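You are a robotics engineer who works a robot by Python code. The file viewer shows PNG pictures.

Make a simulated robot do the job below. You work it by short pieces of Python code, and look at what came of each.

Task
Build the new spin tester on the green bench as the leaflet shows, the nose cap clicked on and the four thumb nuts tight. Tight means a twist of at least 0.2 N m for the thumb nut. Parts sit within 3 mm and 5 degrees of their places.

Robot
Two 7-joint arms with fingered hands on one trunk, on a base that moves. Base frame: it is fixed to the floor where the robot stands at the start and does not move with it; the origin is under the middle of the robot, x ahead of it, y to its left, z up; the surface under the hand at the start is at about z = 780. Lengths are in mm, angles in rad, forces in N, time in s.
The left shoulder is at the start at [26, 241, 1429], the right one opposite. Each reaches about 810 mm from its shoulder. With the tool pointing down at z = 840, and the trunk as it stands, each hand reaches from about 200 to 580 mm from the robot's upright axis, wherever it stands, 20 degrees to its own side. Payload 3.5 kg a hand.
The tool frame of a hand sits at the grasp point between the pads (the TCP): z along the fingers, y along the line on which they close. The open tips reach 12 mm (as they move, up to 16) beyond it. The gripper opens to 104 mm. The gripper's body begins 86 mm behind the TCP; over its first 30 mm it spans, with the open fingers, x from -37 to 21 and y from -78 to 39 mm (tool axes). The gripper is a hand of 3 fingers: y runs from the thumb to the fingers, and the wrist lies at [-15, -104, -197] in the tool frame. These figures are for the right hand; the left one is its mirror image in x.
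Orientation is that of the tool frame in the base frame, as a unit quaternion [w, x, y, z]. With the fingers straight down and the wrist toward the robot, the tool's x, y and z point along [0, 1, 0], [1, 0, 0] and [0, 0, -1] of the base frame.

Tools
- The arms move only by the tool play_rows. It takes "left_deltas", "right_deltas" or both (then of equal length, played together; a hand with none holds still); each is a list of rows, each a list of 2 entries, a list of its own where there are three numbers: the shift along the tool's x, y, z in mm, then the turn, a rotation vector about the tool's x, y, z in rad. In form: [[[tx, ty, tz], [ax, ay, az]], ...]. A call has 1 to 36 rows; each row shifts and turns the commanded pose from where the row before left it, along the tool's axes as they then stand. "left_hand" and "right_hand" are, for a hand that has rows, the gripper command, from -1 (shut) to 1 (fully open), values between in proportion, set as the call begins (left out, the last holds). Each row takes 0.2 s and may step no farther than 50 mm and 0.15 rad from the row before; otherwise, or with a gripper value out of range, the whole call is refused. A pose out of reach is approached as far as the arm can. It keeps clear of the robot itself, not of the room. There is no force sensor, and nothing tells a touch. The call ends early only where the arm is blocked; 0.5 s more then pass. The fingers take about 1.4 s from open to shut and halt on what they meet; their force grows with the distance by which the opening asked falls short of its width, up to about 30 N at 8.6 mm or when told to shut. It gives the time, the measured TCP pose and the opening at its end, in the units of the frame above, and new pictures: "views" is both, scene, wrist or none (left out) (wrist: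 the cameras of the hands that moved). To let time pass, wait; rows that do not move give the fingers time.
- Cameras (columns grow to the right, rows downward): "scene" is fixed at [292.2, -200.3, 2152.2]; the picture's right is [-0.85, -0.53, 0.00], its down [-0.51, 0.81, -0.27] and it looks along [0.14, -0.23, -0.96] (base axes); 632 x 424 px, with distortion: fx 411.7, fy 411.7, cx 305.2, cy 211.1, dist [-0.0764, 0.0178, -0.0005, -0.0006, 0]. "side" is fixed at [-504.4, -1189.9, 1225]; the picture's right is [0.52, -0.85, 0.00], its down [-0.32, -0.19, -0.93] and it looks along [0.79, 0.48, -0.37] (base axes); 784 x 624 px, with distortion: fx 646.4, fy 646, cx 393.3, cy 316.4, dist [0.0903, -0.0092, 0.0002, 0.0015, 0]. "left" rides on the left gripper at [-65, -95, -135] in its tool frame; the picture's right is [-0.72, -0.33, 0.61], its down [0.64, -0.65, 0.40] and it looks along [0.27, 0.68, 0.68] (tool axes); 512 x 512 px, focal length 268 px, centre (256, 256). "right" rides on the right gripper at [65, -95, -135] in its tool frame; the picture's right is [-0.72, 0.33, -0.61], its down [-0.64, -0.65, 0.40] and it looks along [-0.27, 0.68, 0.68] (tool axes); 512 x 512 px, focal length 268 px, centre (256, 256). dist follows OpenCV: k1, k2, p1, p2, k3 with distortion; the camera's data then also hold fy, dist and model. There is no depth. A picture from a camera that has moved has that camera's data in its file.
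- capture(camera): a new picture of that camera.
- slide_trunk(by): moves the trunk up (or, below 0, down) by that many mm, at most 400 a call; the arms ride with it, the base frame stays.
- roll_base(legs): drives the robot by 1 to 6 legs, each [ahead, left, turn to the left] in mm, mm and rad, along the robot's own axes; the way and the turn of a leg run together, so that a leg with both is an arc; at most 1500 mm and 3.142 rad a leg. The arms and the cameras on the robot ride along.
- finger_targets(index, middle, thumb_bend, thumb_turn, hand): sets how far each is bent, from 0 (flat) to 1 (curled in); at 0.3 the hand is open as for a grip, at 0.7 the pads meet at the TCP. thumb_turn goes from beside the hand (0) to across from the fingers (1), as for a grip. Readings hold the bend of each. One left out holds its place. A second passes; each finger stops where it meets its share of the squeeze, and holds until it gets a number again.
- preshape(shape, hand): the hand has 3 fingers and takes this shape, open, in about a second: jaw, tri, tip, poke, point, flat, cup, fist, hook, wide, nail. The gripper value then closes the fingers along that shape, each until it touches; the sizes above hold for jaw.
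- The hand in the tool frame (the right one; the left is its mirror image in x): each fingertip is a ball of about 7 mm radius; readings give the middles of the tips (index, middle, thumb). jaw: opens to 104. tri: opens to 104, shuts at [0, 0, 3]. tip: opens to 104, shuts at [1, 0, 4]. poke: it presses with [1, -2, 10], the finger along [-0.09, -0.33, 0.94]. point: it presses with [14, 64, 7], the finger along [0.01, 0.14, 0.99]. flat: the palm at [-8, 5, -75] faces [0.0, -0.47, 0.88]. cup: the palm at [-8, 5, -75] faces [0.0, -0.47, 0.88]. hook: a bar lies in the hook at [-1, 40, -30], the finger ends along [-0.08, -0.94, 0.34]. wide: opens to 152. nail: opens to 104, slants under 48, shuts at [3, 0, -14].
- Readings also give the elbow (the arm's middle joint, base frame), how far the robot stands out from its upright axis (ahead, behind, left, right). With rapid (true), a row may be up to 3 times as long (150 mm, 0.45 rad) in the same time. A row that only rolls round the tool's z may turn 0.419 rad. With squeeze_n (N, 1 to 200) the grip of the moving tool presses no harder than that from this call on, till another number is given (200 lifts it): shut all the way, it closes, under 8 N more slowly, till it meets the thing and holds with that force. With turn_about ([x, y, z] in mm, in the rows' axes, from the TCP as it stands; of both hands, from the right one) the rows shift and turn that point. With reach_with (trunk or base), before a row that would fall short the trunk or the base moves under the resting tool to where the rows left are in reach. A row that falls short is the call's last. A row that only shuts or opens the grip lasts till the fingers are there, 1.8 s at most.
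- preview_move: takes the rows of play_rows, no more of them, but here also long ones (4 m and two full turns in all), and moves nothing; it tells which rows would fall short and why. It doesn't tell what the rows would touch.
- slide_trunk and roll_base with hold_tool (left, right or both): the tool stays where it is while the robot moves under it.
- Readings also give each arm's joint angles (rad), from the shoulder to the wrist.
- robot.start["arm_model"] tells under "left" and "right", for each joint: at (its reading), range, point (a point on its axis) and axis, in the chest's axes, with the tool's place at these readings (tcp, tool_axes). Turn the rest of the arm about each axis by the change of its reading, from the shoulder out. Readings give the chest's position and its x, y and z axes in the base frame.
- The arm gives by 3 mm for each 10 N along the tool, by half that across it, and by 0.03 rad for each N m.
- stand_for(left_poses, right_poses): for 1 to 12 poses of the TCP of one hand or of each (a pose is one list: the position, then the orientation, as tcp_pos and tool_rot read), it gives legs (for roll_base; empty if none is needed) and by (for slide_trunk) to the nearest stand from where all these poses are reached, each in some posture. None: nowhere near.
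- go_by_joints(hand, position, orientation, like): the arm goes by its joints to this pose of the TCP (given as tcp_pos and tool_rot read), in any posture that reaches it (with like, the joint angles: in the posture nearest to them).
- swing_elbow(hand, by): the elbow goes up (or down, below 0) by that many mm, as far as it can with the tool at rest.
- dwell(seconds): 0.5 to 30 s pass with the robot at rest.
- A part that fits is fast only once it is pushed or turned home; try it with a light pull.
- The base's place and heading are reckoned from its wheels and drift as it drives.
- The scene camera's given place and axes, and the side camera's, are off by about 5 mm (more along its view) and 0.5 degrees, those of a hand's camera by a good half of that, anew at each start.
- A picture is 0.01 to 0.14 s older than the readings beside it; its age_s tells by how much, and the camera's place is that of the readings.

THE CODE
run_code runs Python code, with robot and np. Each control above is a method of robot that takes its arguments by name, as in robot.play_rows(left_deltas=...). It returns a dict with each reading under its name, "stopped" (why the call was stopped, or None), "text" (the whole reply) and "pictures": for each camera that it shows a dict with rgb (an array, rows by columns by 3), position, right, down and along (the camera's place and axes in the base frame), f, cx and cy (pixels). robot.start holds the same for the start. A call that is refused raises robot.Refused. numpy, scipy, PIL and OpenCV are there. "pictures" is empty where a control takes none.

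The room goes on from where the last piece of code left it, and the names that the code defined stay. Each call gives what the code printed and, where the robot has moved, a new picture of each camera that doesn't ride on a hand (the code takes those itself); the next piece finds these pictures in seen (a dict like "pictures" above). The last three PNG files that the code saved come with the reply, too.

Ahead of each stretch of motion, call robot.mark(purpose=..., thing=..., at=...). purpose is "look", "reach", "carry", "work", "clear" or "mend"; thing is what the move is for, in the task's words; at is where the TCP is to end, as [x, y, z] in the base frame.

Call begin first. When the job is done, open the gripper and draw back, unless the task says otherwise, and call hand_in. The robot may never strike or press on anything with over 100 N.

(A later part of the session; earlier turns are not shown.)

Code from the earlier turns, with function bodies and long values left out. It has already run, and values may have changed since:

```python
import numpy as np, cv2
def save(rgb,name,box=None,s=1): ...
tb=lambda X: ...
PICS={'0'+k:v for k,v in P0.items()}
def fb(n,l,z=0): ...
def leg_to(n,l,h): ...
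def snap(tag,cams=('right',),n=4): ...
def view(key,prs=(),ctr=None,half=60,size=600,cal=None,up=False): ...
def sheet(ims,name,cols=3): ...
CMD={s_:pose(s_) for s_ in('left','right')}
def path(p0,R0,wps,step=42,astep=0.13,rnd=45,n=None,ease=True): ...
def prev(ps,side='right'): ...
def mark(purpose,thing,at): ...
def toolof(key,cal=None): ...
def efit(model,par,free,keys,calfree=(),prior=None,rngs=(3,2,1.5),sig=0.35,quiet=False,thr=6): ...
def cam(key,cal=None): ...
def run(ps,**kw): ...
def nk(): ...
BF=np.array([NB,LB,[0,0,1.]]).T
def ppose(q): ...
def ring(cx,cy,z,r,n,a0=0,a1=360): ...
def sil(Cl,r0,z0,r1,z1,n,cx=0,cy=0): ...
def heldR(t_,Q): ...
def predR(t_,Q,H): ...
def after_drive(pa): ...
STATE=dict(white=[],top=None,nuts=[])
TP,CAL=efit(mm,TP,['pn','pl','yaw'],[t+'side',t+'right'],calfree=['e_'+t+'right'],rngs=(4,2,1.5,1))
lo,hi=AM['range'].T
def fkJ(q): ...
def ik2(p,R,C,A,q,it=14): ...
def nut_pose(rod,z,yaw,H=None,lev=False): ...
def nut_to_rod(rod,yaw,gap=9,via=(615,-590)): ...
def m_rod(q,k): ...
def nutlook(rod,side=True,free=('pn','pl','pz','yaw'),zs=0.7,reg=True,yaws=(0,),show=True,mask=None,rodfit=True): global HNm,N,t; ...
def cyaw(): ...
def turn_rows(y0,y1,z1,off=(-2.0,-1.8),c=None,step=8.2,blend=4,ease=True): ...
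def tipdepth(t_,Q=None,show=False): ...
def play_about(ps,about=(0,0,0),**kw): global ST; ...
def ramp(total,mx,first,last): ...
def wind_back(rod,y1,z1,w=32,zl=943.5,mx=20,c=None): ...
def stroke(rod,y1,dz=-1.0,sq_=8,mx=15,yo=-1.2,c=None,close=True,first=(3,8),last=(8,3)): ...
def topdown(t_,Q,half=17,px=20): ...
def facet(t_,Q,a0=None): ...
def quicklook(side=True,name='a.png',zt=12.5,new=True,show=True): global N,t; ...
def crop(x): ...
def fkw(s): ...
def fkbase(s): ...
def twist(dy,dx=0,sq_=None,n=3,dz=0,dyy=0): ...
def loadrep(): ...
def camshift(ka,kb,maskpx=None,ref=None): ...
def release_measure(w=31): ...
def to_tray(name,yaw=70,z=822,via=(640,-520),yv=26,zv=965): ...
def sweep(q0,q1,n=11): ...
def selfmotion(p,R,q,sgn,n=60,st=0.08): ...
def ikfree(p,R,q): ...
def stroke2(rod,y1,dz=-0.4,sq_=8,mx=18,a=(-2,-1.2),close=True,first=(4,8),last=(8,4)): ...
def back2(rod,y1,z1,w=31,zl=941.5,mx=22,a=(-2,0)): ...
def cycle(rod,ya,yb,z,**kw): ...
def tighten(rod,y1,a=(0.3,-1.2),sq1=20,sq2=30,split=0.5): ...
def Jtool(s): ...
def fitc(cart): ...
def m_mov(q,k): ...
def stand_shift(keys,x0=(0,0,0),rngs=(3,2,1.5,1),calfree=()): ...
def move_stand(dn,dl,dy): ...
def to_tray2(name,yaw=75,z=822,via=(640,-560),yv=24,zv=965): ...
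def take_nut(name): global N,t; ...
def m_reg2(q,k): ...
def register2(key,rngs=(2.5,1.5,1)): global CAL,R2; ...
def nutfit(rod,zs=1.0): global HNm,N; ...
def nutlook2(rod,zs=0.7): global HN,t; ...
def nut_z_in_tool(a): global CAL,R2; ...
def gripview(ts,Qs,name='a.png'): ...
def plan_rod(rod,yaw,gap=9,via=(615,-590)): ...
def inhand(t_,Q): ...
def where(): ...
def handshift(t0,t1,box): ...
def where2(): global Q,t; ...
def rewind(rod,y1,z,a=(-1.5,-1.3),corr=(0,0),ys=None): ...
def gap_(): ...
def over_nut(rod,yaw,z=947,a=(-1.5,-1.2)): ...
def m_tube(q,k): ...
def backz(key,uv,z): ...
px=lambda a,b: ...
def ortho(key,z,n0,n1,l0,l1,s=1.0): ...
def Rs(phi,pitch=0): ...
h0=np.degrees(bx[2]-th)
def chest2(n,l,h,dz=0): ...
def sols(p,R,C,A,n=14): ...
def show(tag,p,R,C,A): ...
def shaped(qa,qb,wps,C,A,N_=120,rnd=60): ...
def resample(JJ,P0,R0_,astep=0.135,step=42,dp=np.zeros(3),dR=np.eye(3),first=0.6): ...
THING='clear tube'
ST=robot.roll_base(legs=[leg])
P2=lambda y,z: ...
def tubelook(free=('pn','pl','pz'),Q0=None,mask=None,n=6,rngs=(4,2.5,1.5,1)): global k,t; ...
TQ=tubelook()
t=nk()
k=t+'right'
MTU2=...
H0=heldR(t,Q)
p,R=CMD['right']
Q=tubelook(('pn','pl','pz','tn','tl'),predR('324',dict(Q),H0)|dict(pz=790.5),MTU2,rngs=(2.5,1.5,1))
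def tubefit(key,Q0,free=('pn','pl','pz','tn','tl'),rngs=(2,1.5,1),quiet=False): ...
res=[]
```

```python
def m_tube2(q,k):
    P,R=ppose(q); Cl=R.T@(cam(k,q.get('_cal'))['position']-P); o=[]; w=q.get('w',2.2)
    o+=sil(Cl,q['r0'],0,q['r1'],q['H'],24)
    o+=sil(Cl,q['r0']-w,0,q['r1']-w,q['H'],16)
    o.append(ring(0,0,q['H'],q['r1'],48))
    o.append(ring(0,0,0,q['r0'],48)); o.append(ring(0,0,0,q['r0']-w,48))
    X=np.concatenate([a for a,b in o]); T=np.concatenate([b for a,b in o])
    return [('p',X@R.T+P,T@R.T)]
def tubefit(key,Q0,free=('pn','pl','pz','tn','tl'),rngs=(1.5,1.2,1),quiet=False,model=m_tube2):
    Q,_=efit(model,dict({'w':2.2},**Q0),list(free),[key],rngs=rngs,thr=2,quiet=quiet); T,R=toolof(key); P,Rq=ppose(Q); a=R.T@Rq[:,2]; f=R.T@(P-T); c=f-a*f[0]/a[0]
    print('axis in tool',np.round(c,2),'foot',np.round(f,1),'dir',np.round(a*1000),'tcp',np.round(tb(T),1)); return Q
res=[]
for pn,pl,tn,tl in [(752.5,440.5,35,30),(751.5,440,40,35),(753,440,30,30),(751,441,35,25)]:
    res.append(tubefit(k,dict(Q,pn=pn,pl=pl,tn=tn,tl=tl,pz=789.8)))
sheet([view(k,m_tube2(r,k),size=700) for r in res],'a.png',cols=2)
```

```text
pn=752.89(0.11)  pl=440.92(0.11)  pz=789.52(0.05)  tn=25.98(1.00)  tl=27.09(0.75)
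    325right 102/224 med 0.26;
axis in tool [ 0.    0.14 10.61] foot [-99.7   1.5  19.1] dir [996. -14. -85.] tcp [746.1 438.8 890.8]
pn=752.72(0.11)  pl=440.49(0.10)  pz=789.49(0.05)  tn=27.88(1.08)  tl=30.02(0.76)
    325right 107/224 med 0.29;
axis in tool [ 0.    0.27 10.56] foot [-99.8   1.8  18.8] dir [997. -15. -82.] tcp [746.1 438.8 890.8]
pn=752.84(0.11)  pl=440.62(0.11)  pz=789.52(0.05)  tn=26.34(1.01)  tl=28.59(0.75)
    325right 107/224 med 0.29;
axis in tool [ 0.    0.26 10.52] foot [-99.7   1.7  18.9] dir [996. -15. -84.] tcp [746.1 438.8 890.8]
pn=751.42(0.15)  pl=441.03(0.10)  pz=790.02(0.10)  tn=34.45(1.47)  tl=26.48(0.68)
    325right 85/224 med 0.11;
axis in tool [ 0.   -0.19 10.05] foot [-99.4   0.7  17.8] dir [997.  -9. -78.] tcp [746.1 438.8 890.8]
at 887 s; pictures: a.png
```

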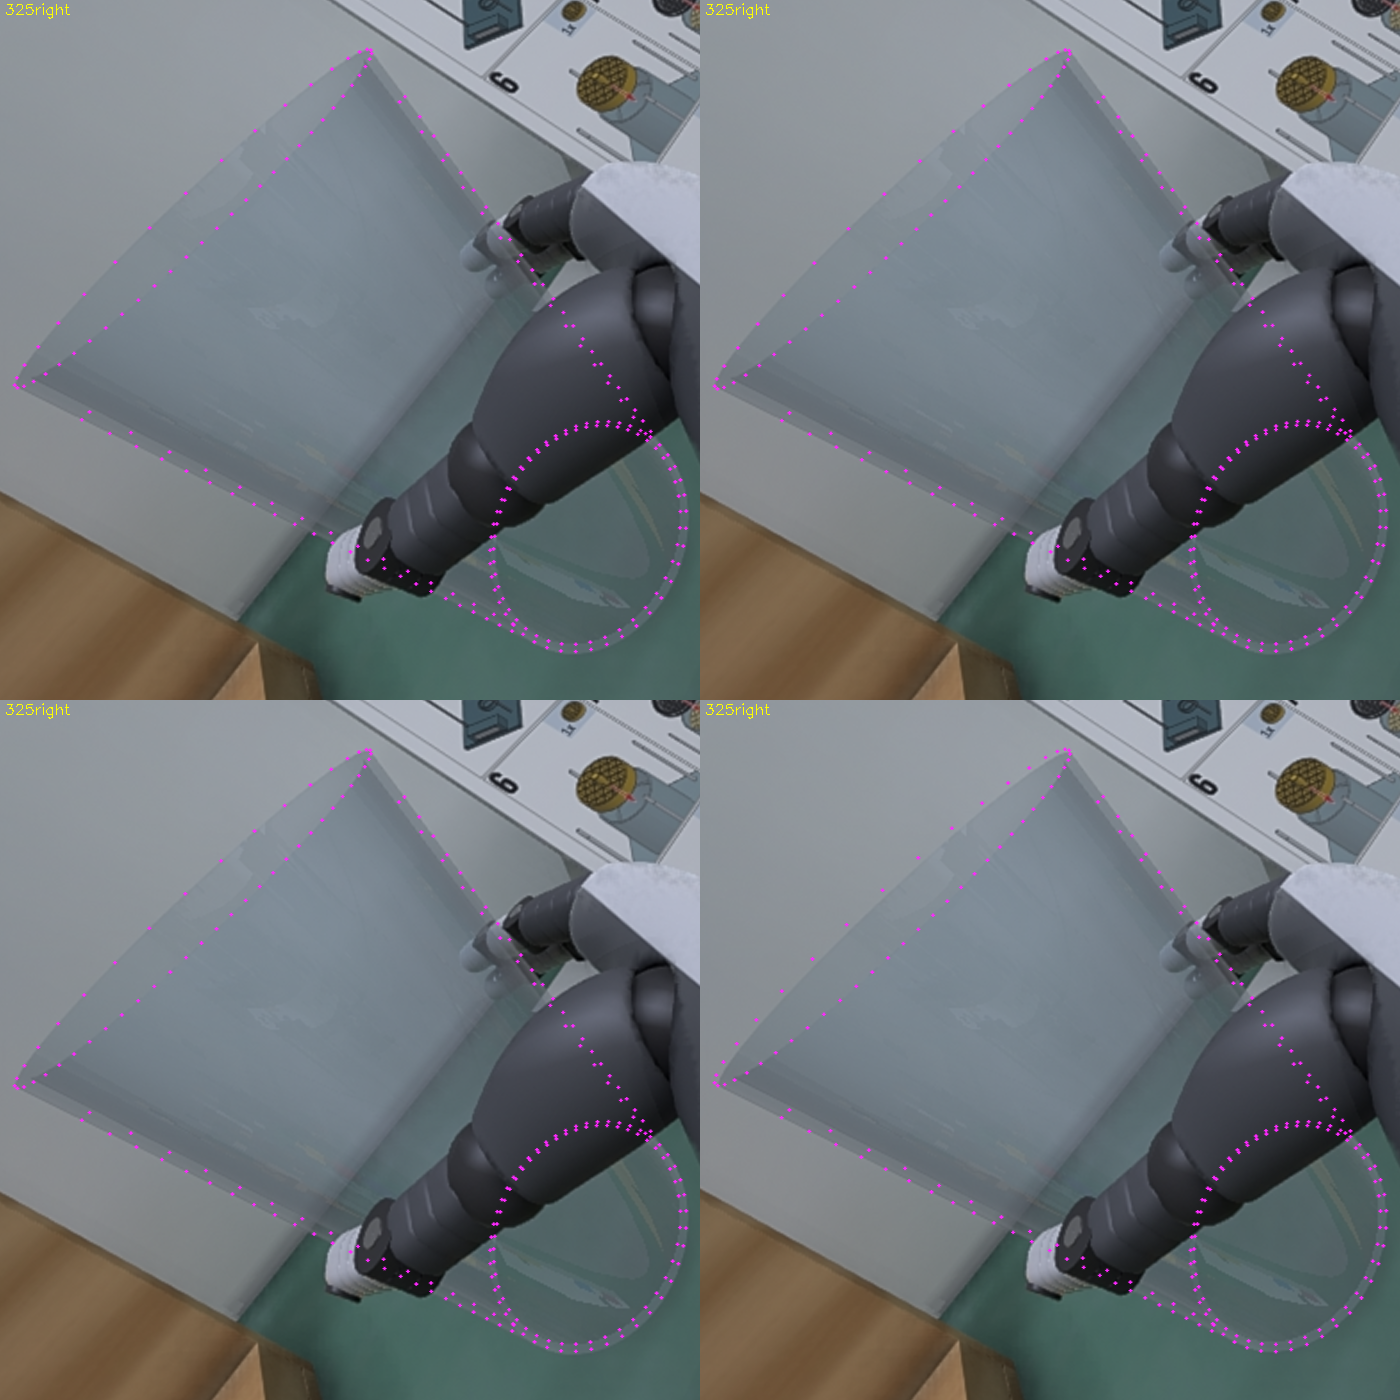

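```python
Q325=res[0]; H1=heldR('325',Q325)
ST=robot.dwell(seconds=2); print(ST['clock'],ST['right_width'],ST['right_fingertips'])
def tl2(Q0,H,n=6,mask=None,rngs=(1.5,1.2,1),cams=('right',)):
    global t,k
    t=nk(); snap(t,cams,n); k=t+'right'; CAL['e_'+k]=np.zeros(6); PICS[k]['mask']=MTU2 if mask is None else mask
    return tubefit(k,predR(t,Q0,H),rngs=rngs)
Q=tl2(Q325,H1)
sheet([view('325right',ctr=(256,280),half=250,size=750),view(k,m_tube2(Q,k),ctr=(256,280),half=250,size=750)],'a.png',cols=2)
```

```text
889.2 113.9 [[5.7, 62.8, 1.3], [-10.6, 60.9, 1.7], [0.2, -63.3, -1.2]]
pn=752.16(0.17)  pl=440.80(0.11)  pz=789.92(0.07)  tn=28.33(1.26)  tl=27.69(0.78)
    326right 101/224 med 0.42;
axis in tool [ 0.   -0.25 10.11] foot [-99.6   1.1  18.3] dir [997. -13. -82.] tcp [746.2 438.6 891. ]
at 889 s; pictures: scene, side, a.png
```

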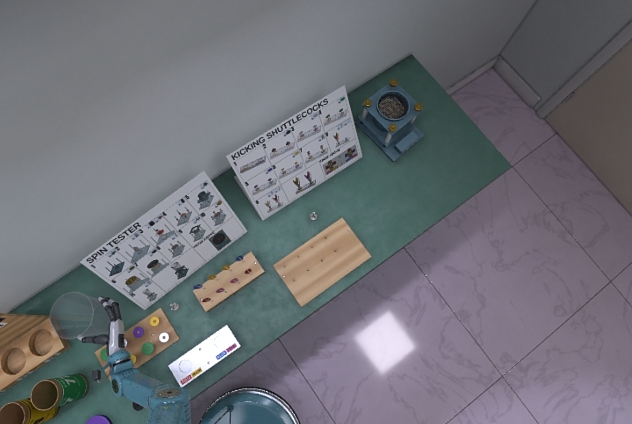

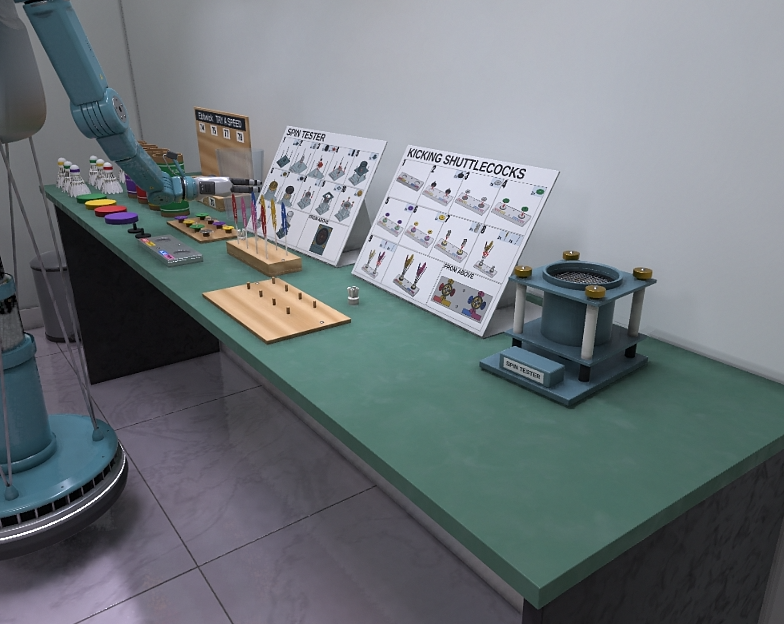

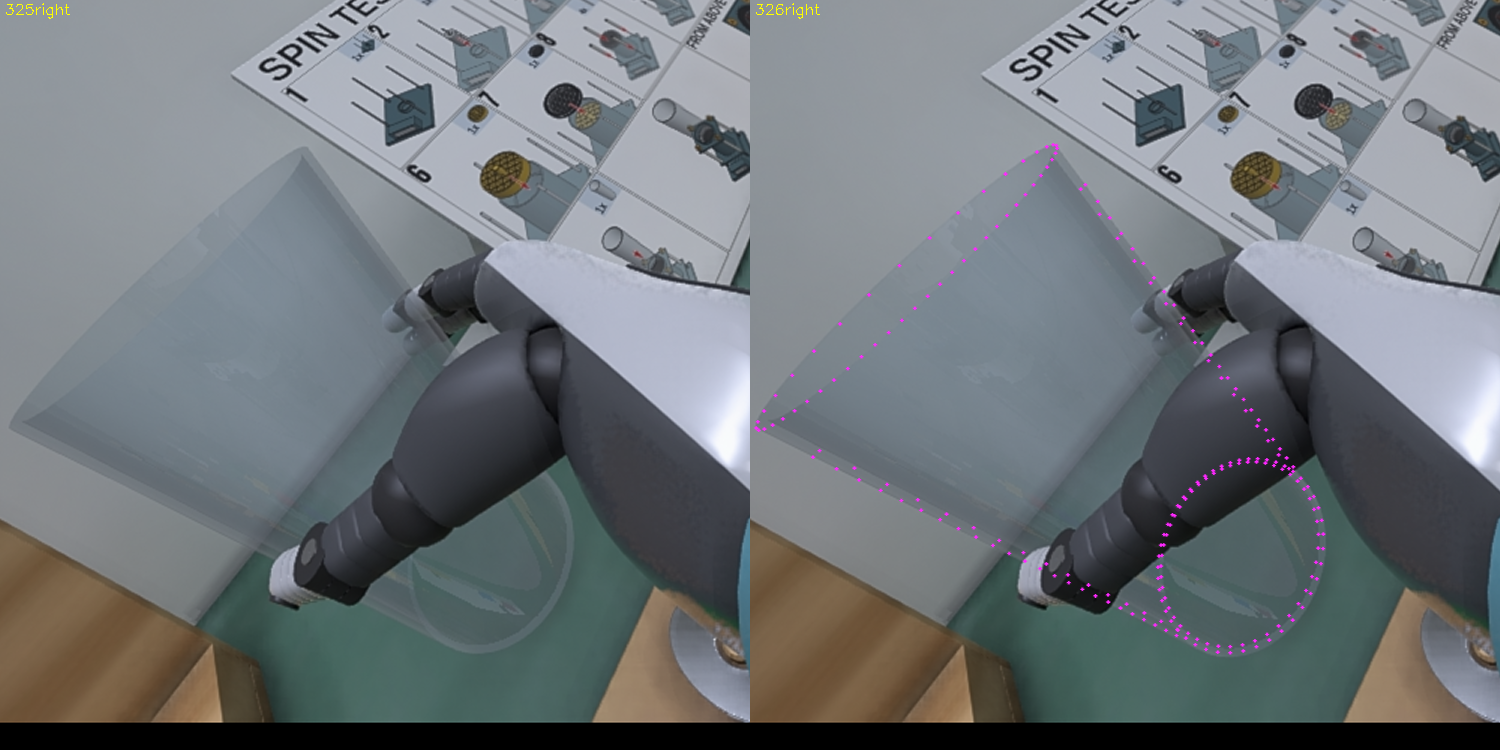

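```python
Q326=tubefit('326right',dict(Q,pn=Q['pn']-1,pl=Q['pl']+0.3,tn=Q['tn']+4))
Q326b=tubefit('326right',dict(Q,pn=Q['pn']-2,pl=Q['pl']+0.3,tn=Q['tn']+8))
Q=tl2(Q326,heldR('326',Q326)); print(PICS[k]['st']['clock'])
def diffim(k1,k2,g=6):
    a=PICS[k1]['rgb'].astype(float); b=PICS[k2]['rgb'].astype(float); b*=a.mean((0,1))/b.mean((0,1))
    return np.clip(128+g*(b-a),0,255).astype(np.uint8)
save(np.hstack([diffim('325right','326right'),diffim('326right',k)]),'a.png',s=1.6)
```

```text
pn=751.34(0.10)  pl=441.42(0.10)  pz=790.03(0.05)  tn=32.32(0.99)  tl=24.35(0.75)
    326right 108/224 med 0.24;
axis in tool [ 0.   -0.7   9.86] foot [-99.5   0.1  17.9] dir [997.  -8. -80.] tcp [746.2 438.6 891. ]
pn=751.20(0.10)  pl=441.47(0.10)  pz=790.00(0.05)  tn=32.81(1.01)  tl=23.94(0.75)
    326right 117/224 med 0.29;
axis in tool [ 0.   -0.75  9.8 ] foot [-99.6   0.   17.8] dir [997.  -8. -80.] tcp [746.2 438.6 891. ]
pn=751.33(0.10)  pl=441.43(0.10)  pz=790.03(0.05)  tn=32.39(0.98)  tl=24.27(0.74)
    327right 109/224 med 0.23;
axis in tool [ 0.   -0.7   9.86] foot [-99.5   0.1  17.9] dir [997.  -8. -80.] tcp [746.2 438.6 891. ]
889.2
at 889 s; pictures: a.png
```

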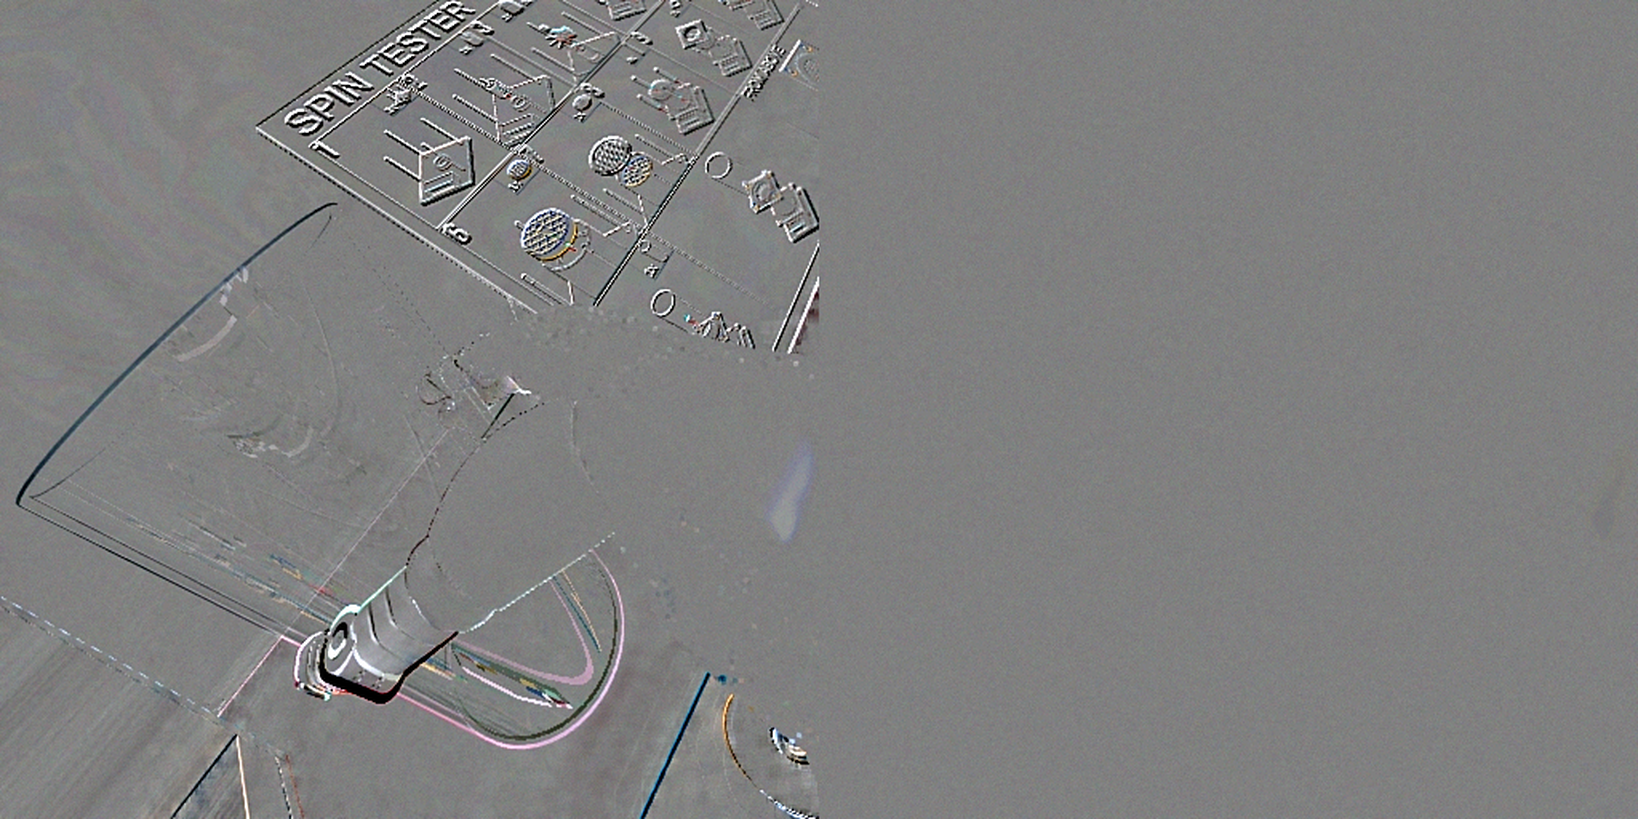

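```python
ST=robot.dwell(seconds=3); print(ST['clock'],ST['right_width'],ST['right_fingertips'],ST['right_bend'])
Q=tl2(Q326,heldR('326',Q326))
save(np.hstack([diffim('327right',k),PICS[k]['rgb']]),'a.png',s=1.6)
```

```text
892.2 113.9 [[5.7, 62.8, 1.3], [-10.6, 60.9, 1.7], [0.2, -63.3, -1.2]] [0.29, 0.29, 0.19, 0.97]
pn=751.31(0.10)  pl=441.39(0.10)  pz=790.03(0.05)  tn=32.47(0.99)  tl=24.65(0.76)
    328right 111/224 med 0.25;
axis in tool [ 0.   -0.7   9.85] foot [-99.5   0.1  17.8] dir [997.  -8. -80.] tcp [746.2 438.6 891. ]
at 892 s; pictures: scene, side, a.png
```

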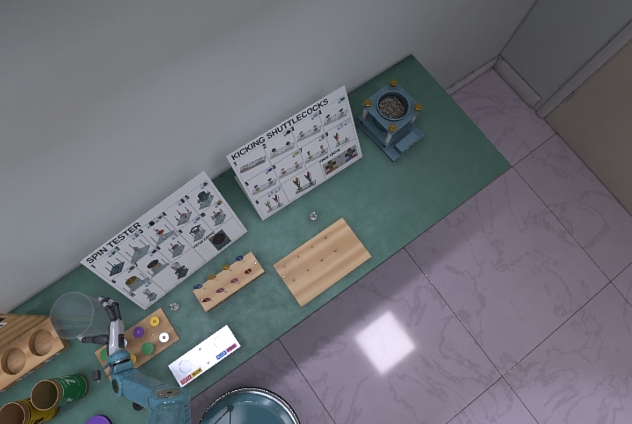

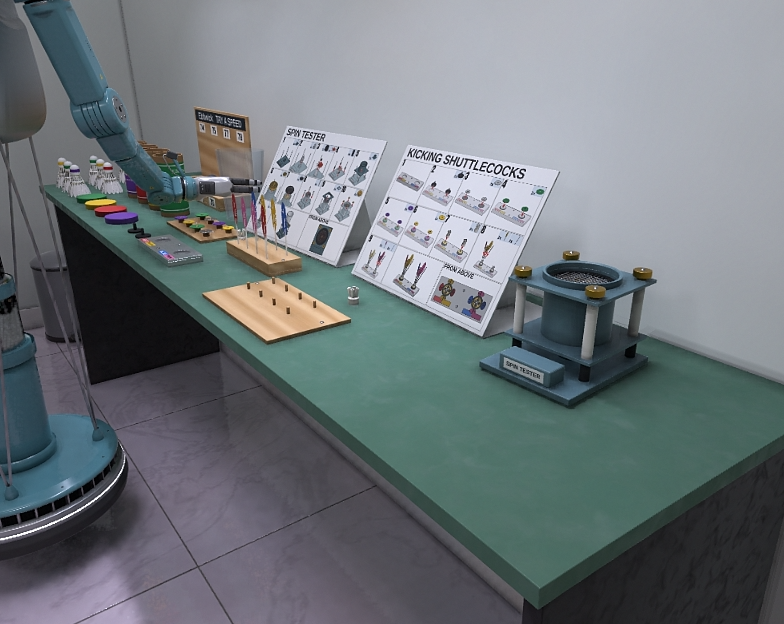

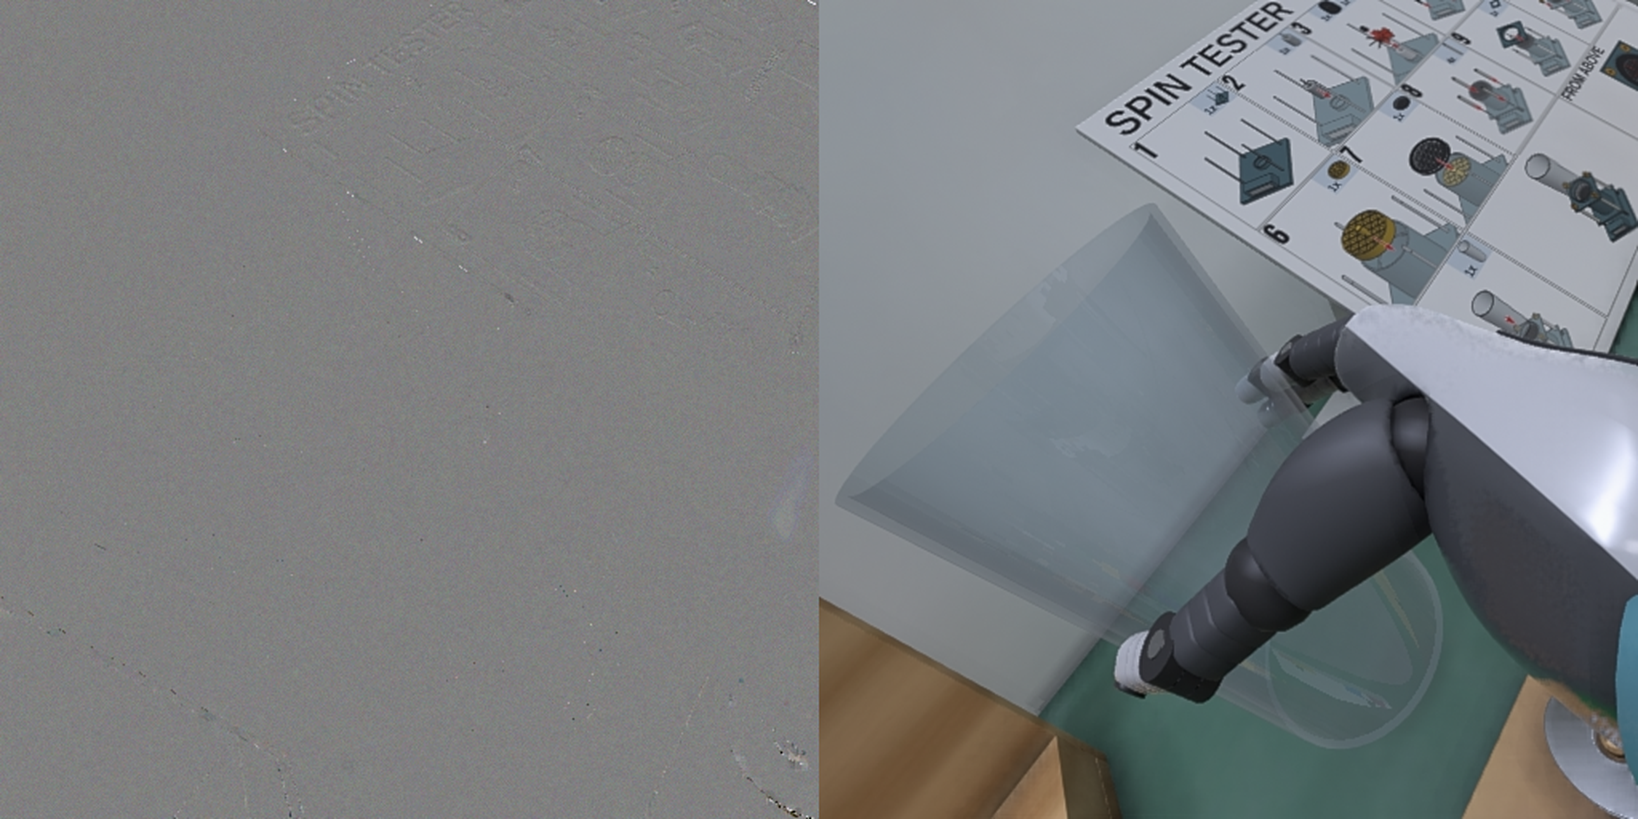

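```python
HT=heldR(t,Q); QT=Q; print(HT[0],HT[1][:,2])
p,R=CMD['right']; R1=Rs(24,4.6)
wp=[(fb(746,439,1085),Rs(28,4.6)),(fb(630,400,1090),R1)]
ps=path(p,R,wp,step=26,rnd=70); print(len(ps)); print(prev(ps)[:600]); print(h0)
for l_ in (-600,-660,-720):
    # the seat pose as seen from a base at (110,l_), moved to the present base
    x,y,a=ST['robot x, y, heading']; b=tb(np.array([x,y,0]))
    for ph in (12,18,24):
        d=fb(b[0]-110,b[1]-l_,0); Rr=Rs(ph,4.6); F=fb(754.5,-728,921.3); Tt=F-Rr@HT[0]
        pp=ps+path(*ps[-1],[(Tt+d+[0,0,60],Rr),(Tt+d,Rr)],step=45)
        print(l_,ph,len(pp),prev(pp).split('\n')[0][:150])
```

```text
[-99.54   0.13  17.84] [ 1.   -0.01 -0.08]
13
every row is in reach
right fingertips at the last pose, as now bent (base frame): [[745.0, 58.0, 1093.0], [745.0, 59.0, 1076.0], [741.0, 183.0, 1087.0]]
51.57707287459349
-600 12 19 every row is in reach
-600 18 19 every row is in reach
-600 24 20 every row is in reach
-660 12 19 every row is in reach
-660 18 19 every row is in reach
-660 24 19 every row is in reach
-720 12 18 every row is in reach
-720 18 18 every row is in reach
-720 24 18 every row is in reach
at 892 s; pictures: scene, side
```

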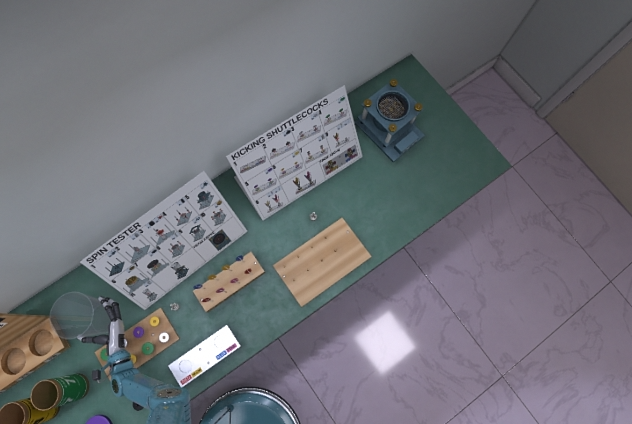

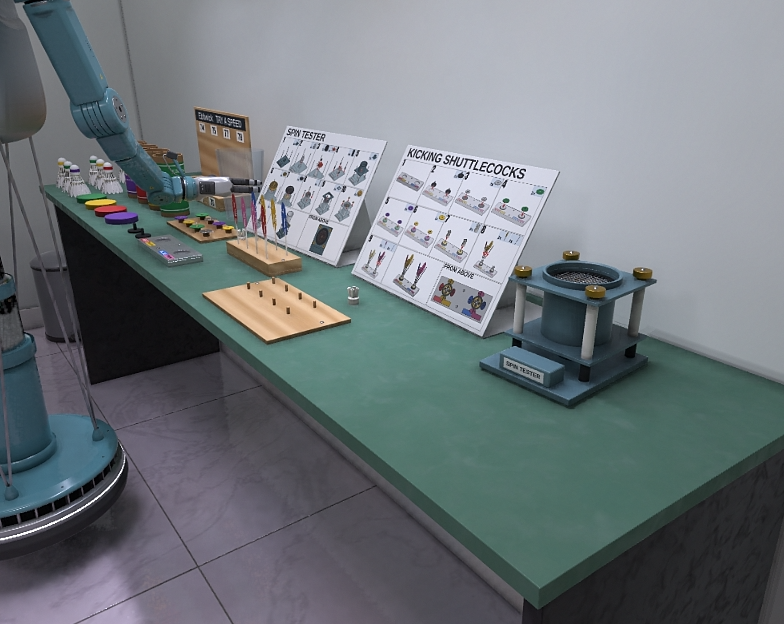

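```python
C_=np.array(ST['chest position']); A_=np.array(ST['chest axes']).T; q0=np.array(ST['right_joint angles'])
print(np.round(lo,2),np.round(hi,2))
for l_ in (-600,-660,-720):
    for ph in (12,18,24):
        d=fb(b[0]-110,b[1]-l_,0); Rr=Rs(ph,4.6); Tt=F-Rr@HT[0]
        q=q0.copy()
        for pp,RR in ps+path(*ps[-1],[(Tt+d+[0,0,60],Rr),(Tt+d,Rr)],step=45):
            q,e,O=ik2(pp,RR,C_,A_,q)
        print(l_,ph,np.round(q,2),round(e,1),'elbow',np.round(tb(O[3]-d)),'wrist',np.round(tb(O[5]-d)))
```

```text
[-1.15 -0.4  -2.57  0.03 -2.86 -2.01 -3.  ] [2.97 2.57 2.57 2.51 2.86 2.01 3.  ]
-600 12 [-0.33  0.1   0.35  1.71  1.76  1.01  0.11] 0.0 elbow [ 300. -811. 1097.] wrist [ 530. -669. 1023.]
-600 18 [-0.4   0.12  0.37  1.73  1.76  0.9   0.15] 0.0 elbow [ 295. -830. 1104.] wrist [ 525. -693. 1023.]
-600 24 [-0.45  0.13  0.41  1.75  1.74  0.76  0.2 ] 0.0 elbow [ 288. -843. 1110.] wrist [ 522. -717. 1023.]
-660 12 [-0.21  0.09  0.23  1.65  1.72  1.12  0.07] 0.0 elbow [ 317. -838. 1088.] wrist [ 530. -669. 1023.]
-660 18 [-0.29  0.12  0.24  1.69  1.74  1.02  0.09] 0.0 elbow [ 313. -861. 1094.] wrist [ 525. -693. 1023.]
-660 24 [-0.35  0.15  0.26  1.72  1.75  0.91  0.13] 0.0 elbow [ 309. -881. 1100.] wrist [ 522. -717. 1023.]
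-720 12 [-0.08  0.07  0.13  1.55  1.67  1.21  0.05] 0.0 elbow [ 334. -859. 1084.] wrist [ 530. -669. 1023.]
-720 18 [-0.15  0.11  0.13  1.61  1.71  1.12  0.06] 0.0 elbow [ 330. -884. 1086.] wrist [ 525. -693. 1023.]
-720 24 [-0.22  0.15  0.14  1.65  1.73  1.02  0.08] 0.0 elbow [ 328. -906. 1090.] wrist [ 522. -717. 1023.]
at 892 s; pictures: none, as the robot has not moved
```

```python
p,R=CMD['right']; PH=18; R1=Rs(PH,4.6)
wp=[(fb(746,439,1082),Rs(27,4.6)),(fb(628,335,1085),R1)]
ps=path(p,R,wp,step=26,rnd=70); mark('carry',THING,ps[-1][0]); run(ps)
print(ST['right_width'],ST['right_fingertips'])
Q=tl2(QT,HT,cams=('right','side','scene'))
sheet([view(k,m_tube2(Q,k),ctr=(256,256),half=256,size=900)],'a.png',cols=1)
```

```text
right t=895.7 at [ 637.25  331.71 1080.4 ] yaw -72.4 meas-cmd [ 9.25 -3.29 -4.6 ] rot [ 4.6  -2.38 -7.29] w=114.1 q=[-0.6, 0.216, 0.021, 2.124, 1.806, 1.346, 0.026] chest z 1387.1 stopped=None
114.1 [[5.7, 62.8, 1.3], [-11.9, 61.1, 3.9], [0.2, -63.3, -1.2]]
pn=636.72(0.20)  pl=338.14(0.14)  pz=982.53(0.16)  tn=1.08(3.43)  tl=2.43(1.25)
    329right 49/224 med 0.37;
axis in tool [ 0.   -1.09 10.34] foot [-99.7  -0.4  18.2] dir [997.  -7. -78.] tcp [ 627.4  334.2 1083.4]
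at 896 s; pictures: scene, side, a.png
```

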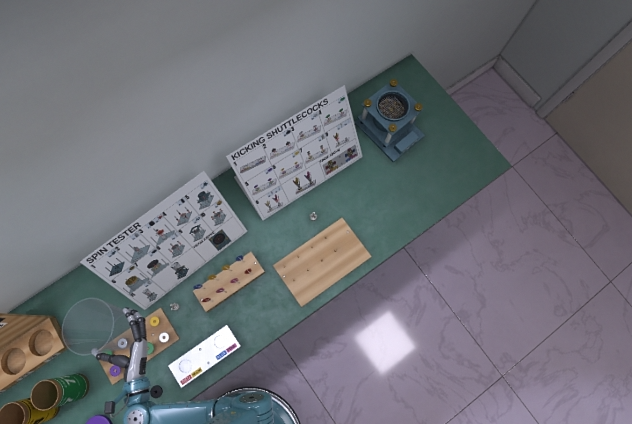

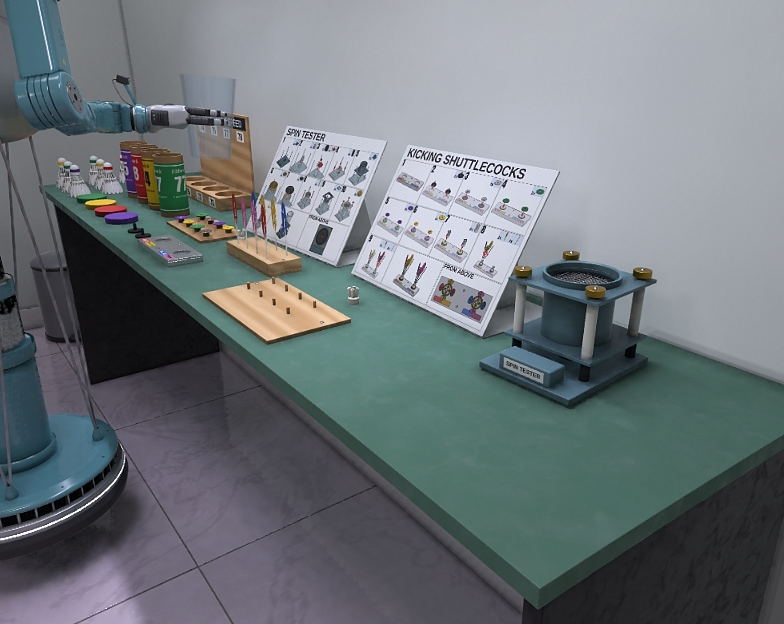

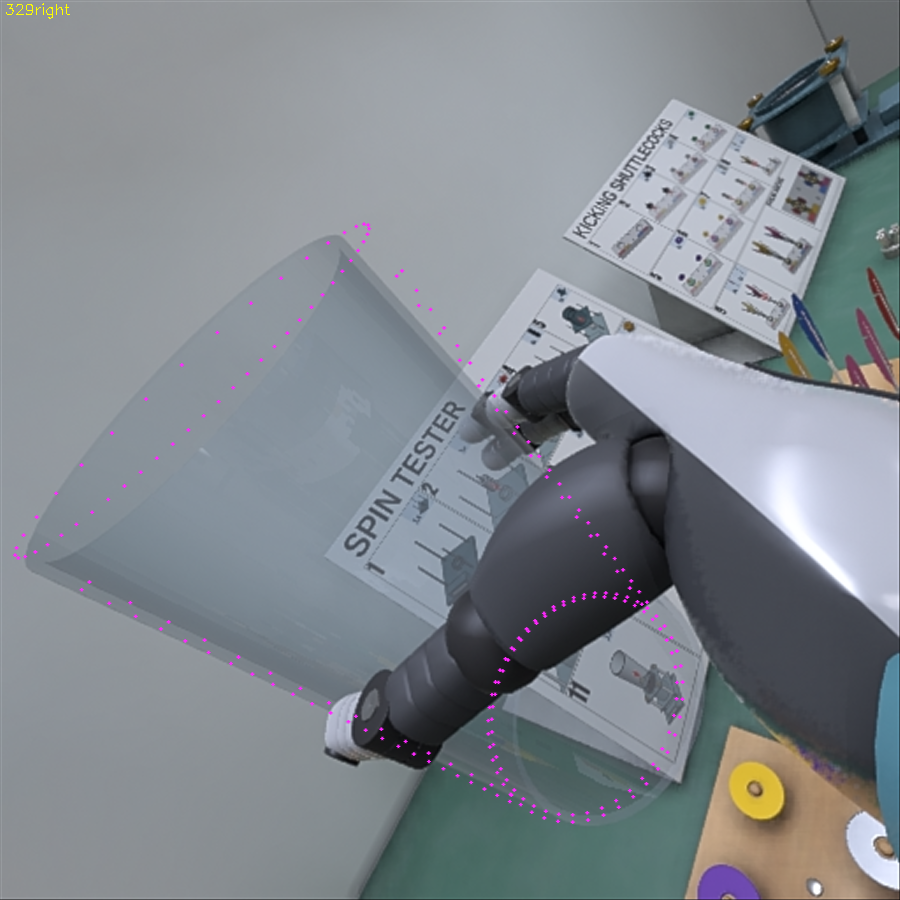

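```python
def fromtool(t_,Q0,cy,cz,hgt,ay,az):
    T,R=toolof(t_+'right'); a=np.array([np.sqrt(1-ay*ay-az*az),ay,az]); f=np.array([0,cy,cz])-hgt*a
    ab=BF.T@(R@a); P=tb(T+R@f); s=np.hypot(ab[0],ab[1]); g=np.arcsin(s)/max(s,1e-9)*1000
    return dict(Q0,pn=P[0],pl=P[1],pz=P[2],tn=ab[0]*g,tl=ab[1]*g,yaw=0)
res=[]
for az in (0.03,0.06,0.09,0.12):
    res.append(tubefit(k,fromtool(t,QT,-0.7,10.5,100,-0.008,az),rngs=(5,3,2,1.2,1)))
sheet([view(k,m_tube2(r,k),size=700) for r in res],'a.png',cols=2)
```

```text
pn=627.85(0.12)  pl=333.83(0.10)  pz=981.62(0.05)  tn=95.79(1.20)  tl=38.50(0.82)
    329right 109/224 med 0.30;
axis in tool [ 0.   -0.24 10.83] foot [-101.4    1.     8.5] dir [1000.  -12.   23.] tcp [ 627.4  334.2 1083.4]
pn=625.95(0.19)  pl=334.43(0.09)  pz=982.70(0.15)  tn=107.06(1.81)  tl=34.75(0.71)
    329right 88/224 med 0.16;
axis in tool [ 0.   -0.69 10.06] foot [-100.4   -0.1    6.8] dir [999.  -5.  32.] tcp [ 627.4  334.2 1083.4]
pn=625.59(0.17)  pl=334.09(0.10)  pz=981.81(0.13)  tn=135.93(2.24)  tl=39.87(0.82)
    329right 70/224 med 0.20;
axis in tool [ 0.   -0.07 12.67] foot [-101.4    0.1    6.4] dir [998.  -1.  61.] tcp [ 627.4  334.2 1083.4]
pn=621.92(0.28)  pl=333.67(0.13)  pz=982.29(0.19)  tn=169.62(3.62)  tl=43.70(0.99)
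    329right 56/224 med 0.28;
axis in tool [ 0.   -0.12 12.39] foot [-101.2   -0.7    2.8] dir [996.   5.  95.] tcp [ 627.4  334.2 1083.4]
at 896 s; pictures: a.png
```

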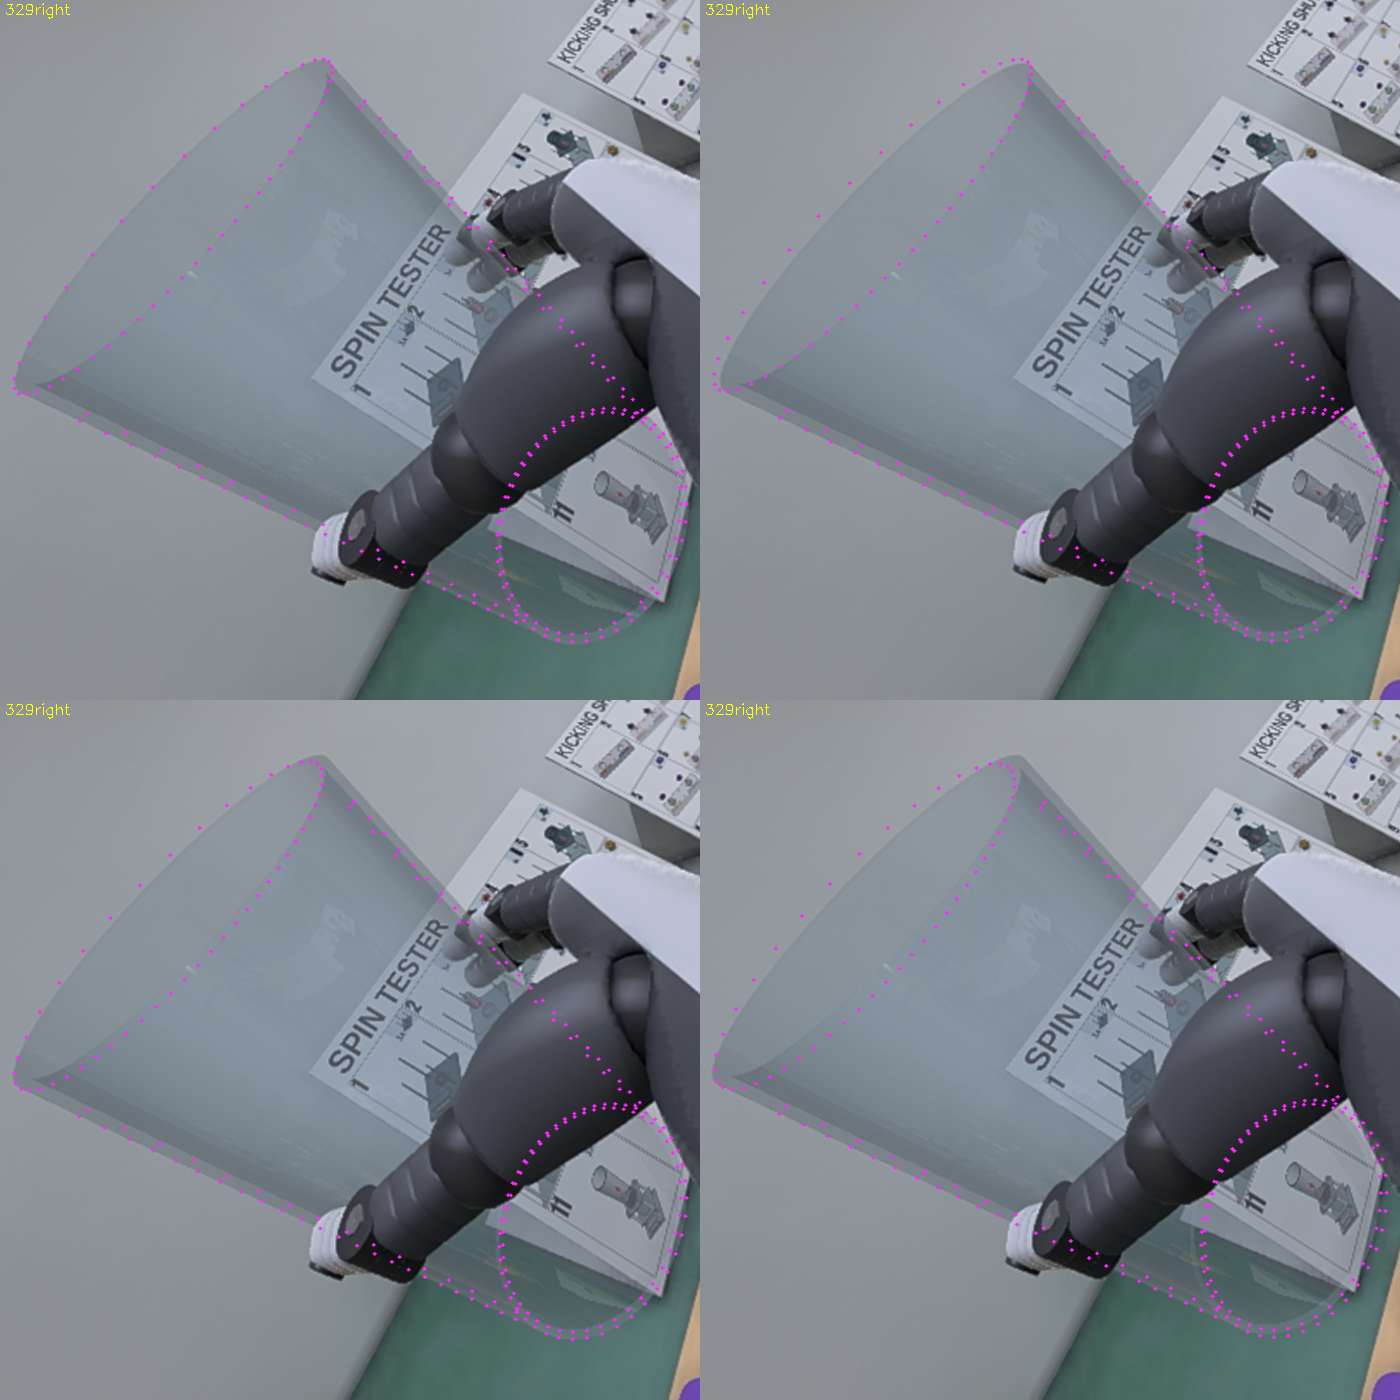

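```python
Q329=tubefit(k,dict(res[0],pn=res[0]['pn']-0.8,tn=res[0]['tn']+4)); HT=heldR(t,Q329); QT=Q329
Q=tl2(QT,HT); print(PICS[k]['st']['clock'])
BASE1=np.array(ST['robot x, y, heading']); leg=leg_to(112,-640,h0); print(leg)
b=tb(np.r_[BASE1[:2],0]); mark('carry',THING,CMD['right'][0]+fb(112-b[0],-640-b[1]))
ST=robot.roll_base(legs=[leg]); after_drive(None); print(ST['stopped'],tb(np.r_[ST['robot x, y, heading'][:2],0]),ST['right_width'],ST['right_fingertips'])
Q=tl2(QT,HT,cams=('right','side','scene'))
sheet([view(k,m_tube2(Q,k),ctr=(256,256),half=256,size=900)],'a.png',cols=1)
```

```text
pn=626.99(0.11)  pl=334.26(0.10)  pz=981.39(0.05)  tn=101.10(1.26)  tl=35.34(0.81)
    329right 103/224 med 0.19;
axis in tool [ 0.   -0.45 10.58] foot [-101.7    0.3    7.8] dir [1000.   -8.   27.] tcp [ 627.4  334.2 1083.4]
pn=626.93(0.11)  pl=334.31(0.10)  pz=981.37(0.05)  tn=102.03(1.23)  tl=34.89(0.77)
    330right 98/224 med 0.15;
axis in tool [ 0.   -0.44 10.62] foot [-101.7    0.3    7.8] dir [1000.   -7.   28.] tcp [ 627.4  334.2 1083.4]
895.7
[-828.3341872077107, -664.8965252352518, -0.015000000000000013]
right t=901.3 at [ 659.31 -740.96 1079.8 ] yaw -74.1 meas-cmd [13.   -4.08 -5.2 ] rot [ 3.8   0.39 -5.13] w=109.8 q=[-0.6, 0.216, 0.023, 2.126, 1.806, 1.346, 0.026] chest z 1387.2 stopped=None
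None [ 119.28 -632.9     0.  ] 109.8 [[5.7, 62.8, 1.3], [-11.9, 61.1, 3.9], [0.2, -63.3, -1.2]]
pn=655.88(0.21)  pl=-738.89(0.12)  pz=983.00(0.10)  tn=101.76(6.01)  tl=27.85(1.32)
    331right 47/224 med 0.42;
axis in tool [ 0.   -0.22 11.13] foot [-101.6    0.     8.4] dir [1000.   -2.   27.] tcp [ 655.6 -739.4 1085. ]
at 901 s; pictures: scene, side, a.png
```

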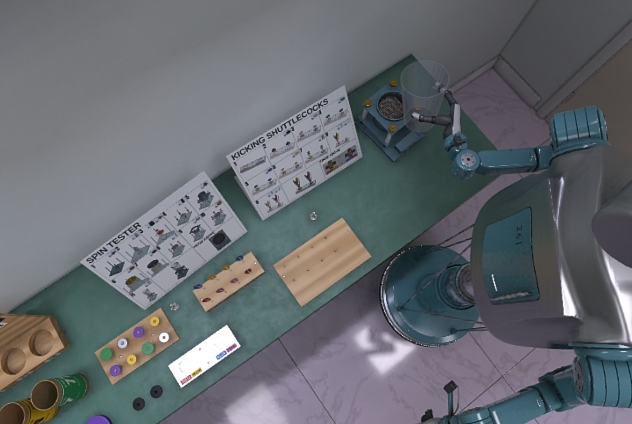

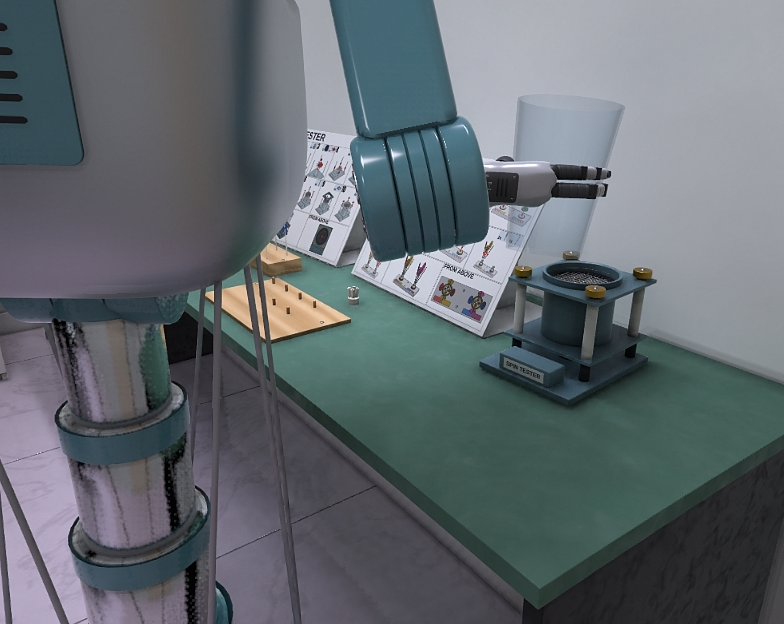

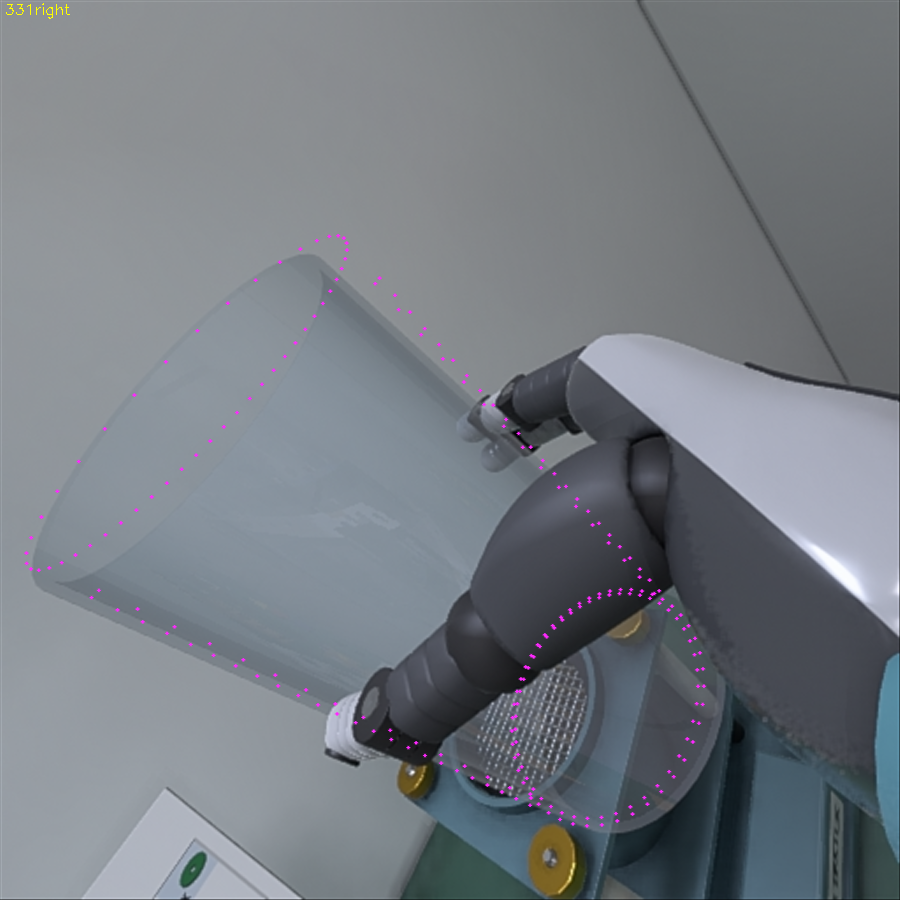

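```python
res=[]
for az in (0.10,0.125,0.15):
    res.append(tubefit(k,fromtool(t,QT,-0.7,11,103,-0.008,az),rngs=(5,3,2,1.2,1)))
sheet([view(k,m_tube2(r,k),size=600) for r in res],'a.png',cols=3)
print(STATE['top'])
```

```text
pn=646.82(0.11)  pl=-741.45(0.10)  pz=982.59(0.06)  tn=201.23(1.29)  tl=62.59(0.82)
    331right 110/224 med 0.22;
axis in tool [ 0.   -0.86 12.7 ] foot [-102.8   -0.    -1. ] dir [991.  -8. 132.] tcp [ 655.6 -739.4 1085. ]
pn=646.02(0.11)  pl=-741.15(0.09)  pz=982.47(0.06)  tn=204.24(1.30)  tl=60.68(0.75)
    331right 103/224 med 0.15;
axis in tool [ 0.   -1.1  12.29] foot [-103.    -0.6   -1.6] dir [991.  -5. 134.] tcp [ 655.6 -739.4 1085. ]
pn=646.01(0.11)  pl=-741.15(0.09)  pz=982.47(0.06)  tn=204.37(1.30)  tl=60.67(0.75)
    331right 102/224 med 0.15;
axis in tool [ 0.  -1.1 12.3] foot [-103.    -0.6   -1.6] dir [991.  -5. 134.] tcp [ 655.6 -739.4 1085. ]
{'pn': np.float64(754.652363709291), 'pl': np.float64(-728.4099686098742), 'pz': np.float64(917.2739518603723), 'yaw': np.float64(4.471491642524732), 'tn': 0, 'tl': 0, 'w': 74.78, 't': 4.05, 'hs': 59.84, 'hr': 3.7, 'ro': 55.3, 'ri': 50.9, 'H': 13.2}
at 901 s; pictures: a.png
```

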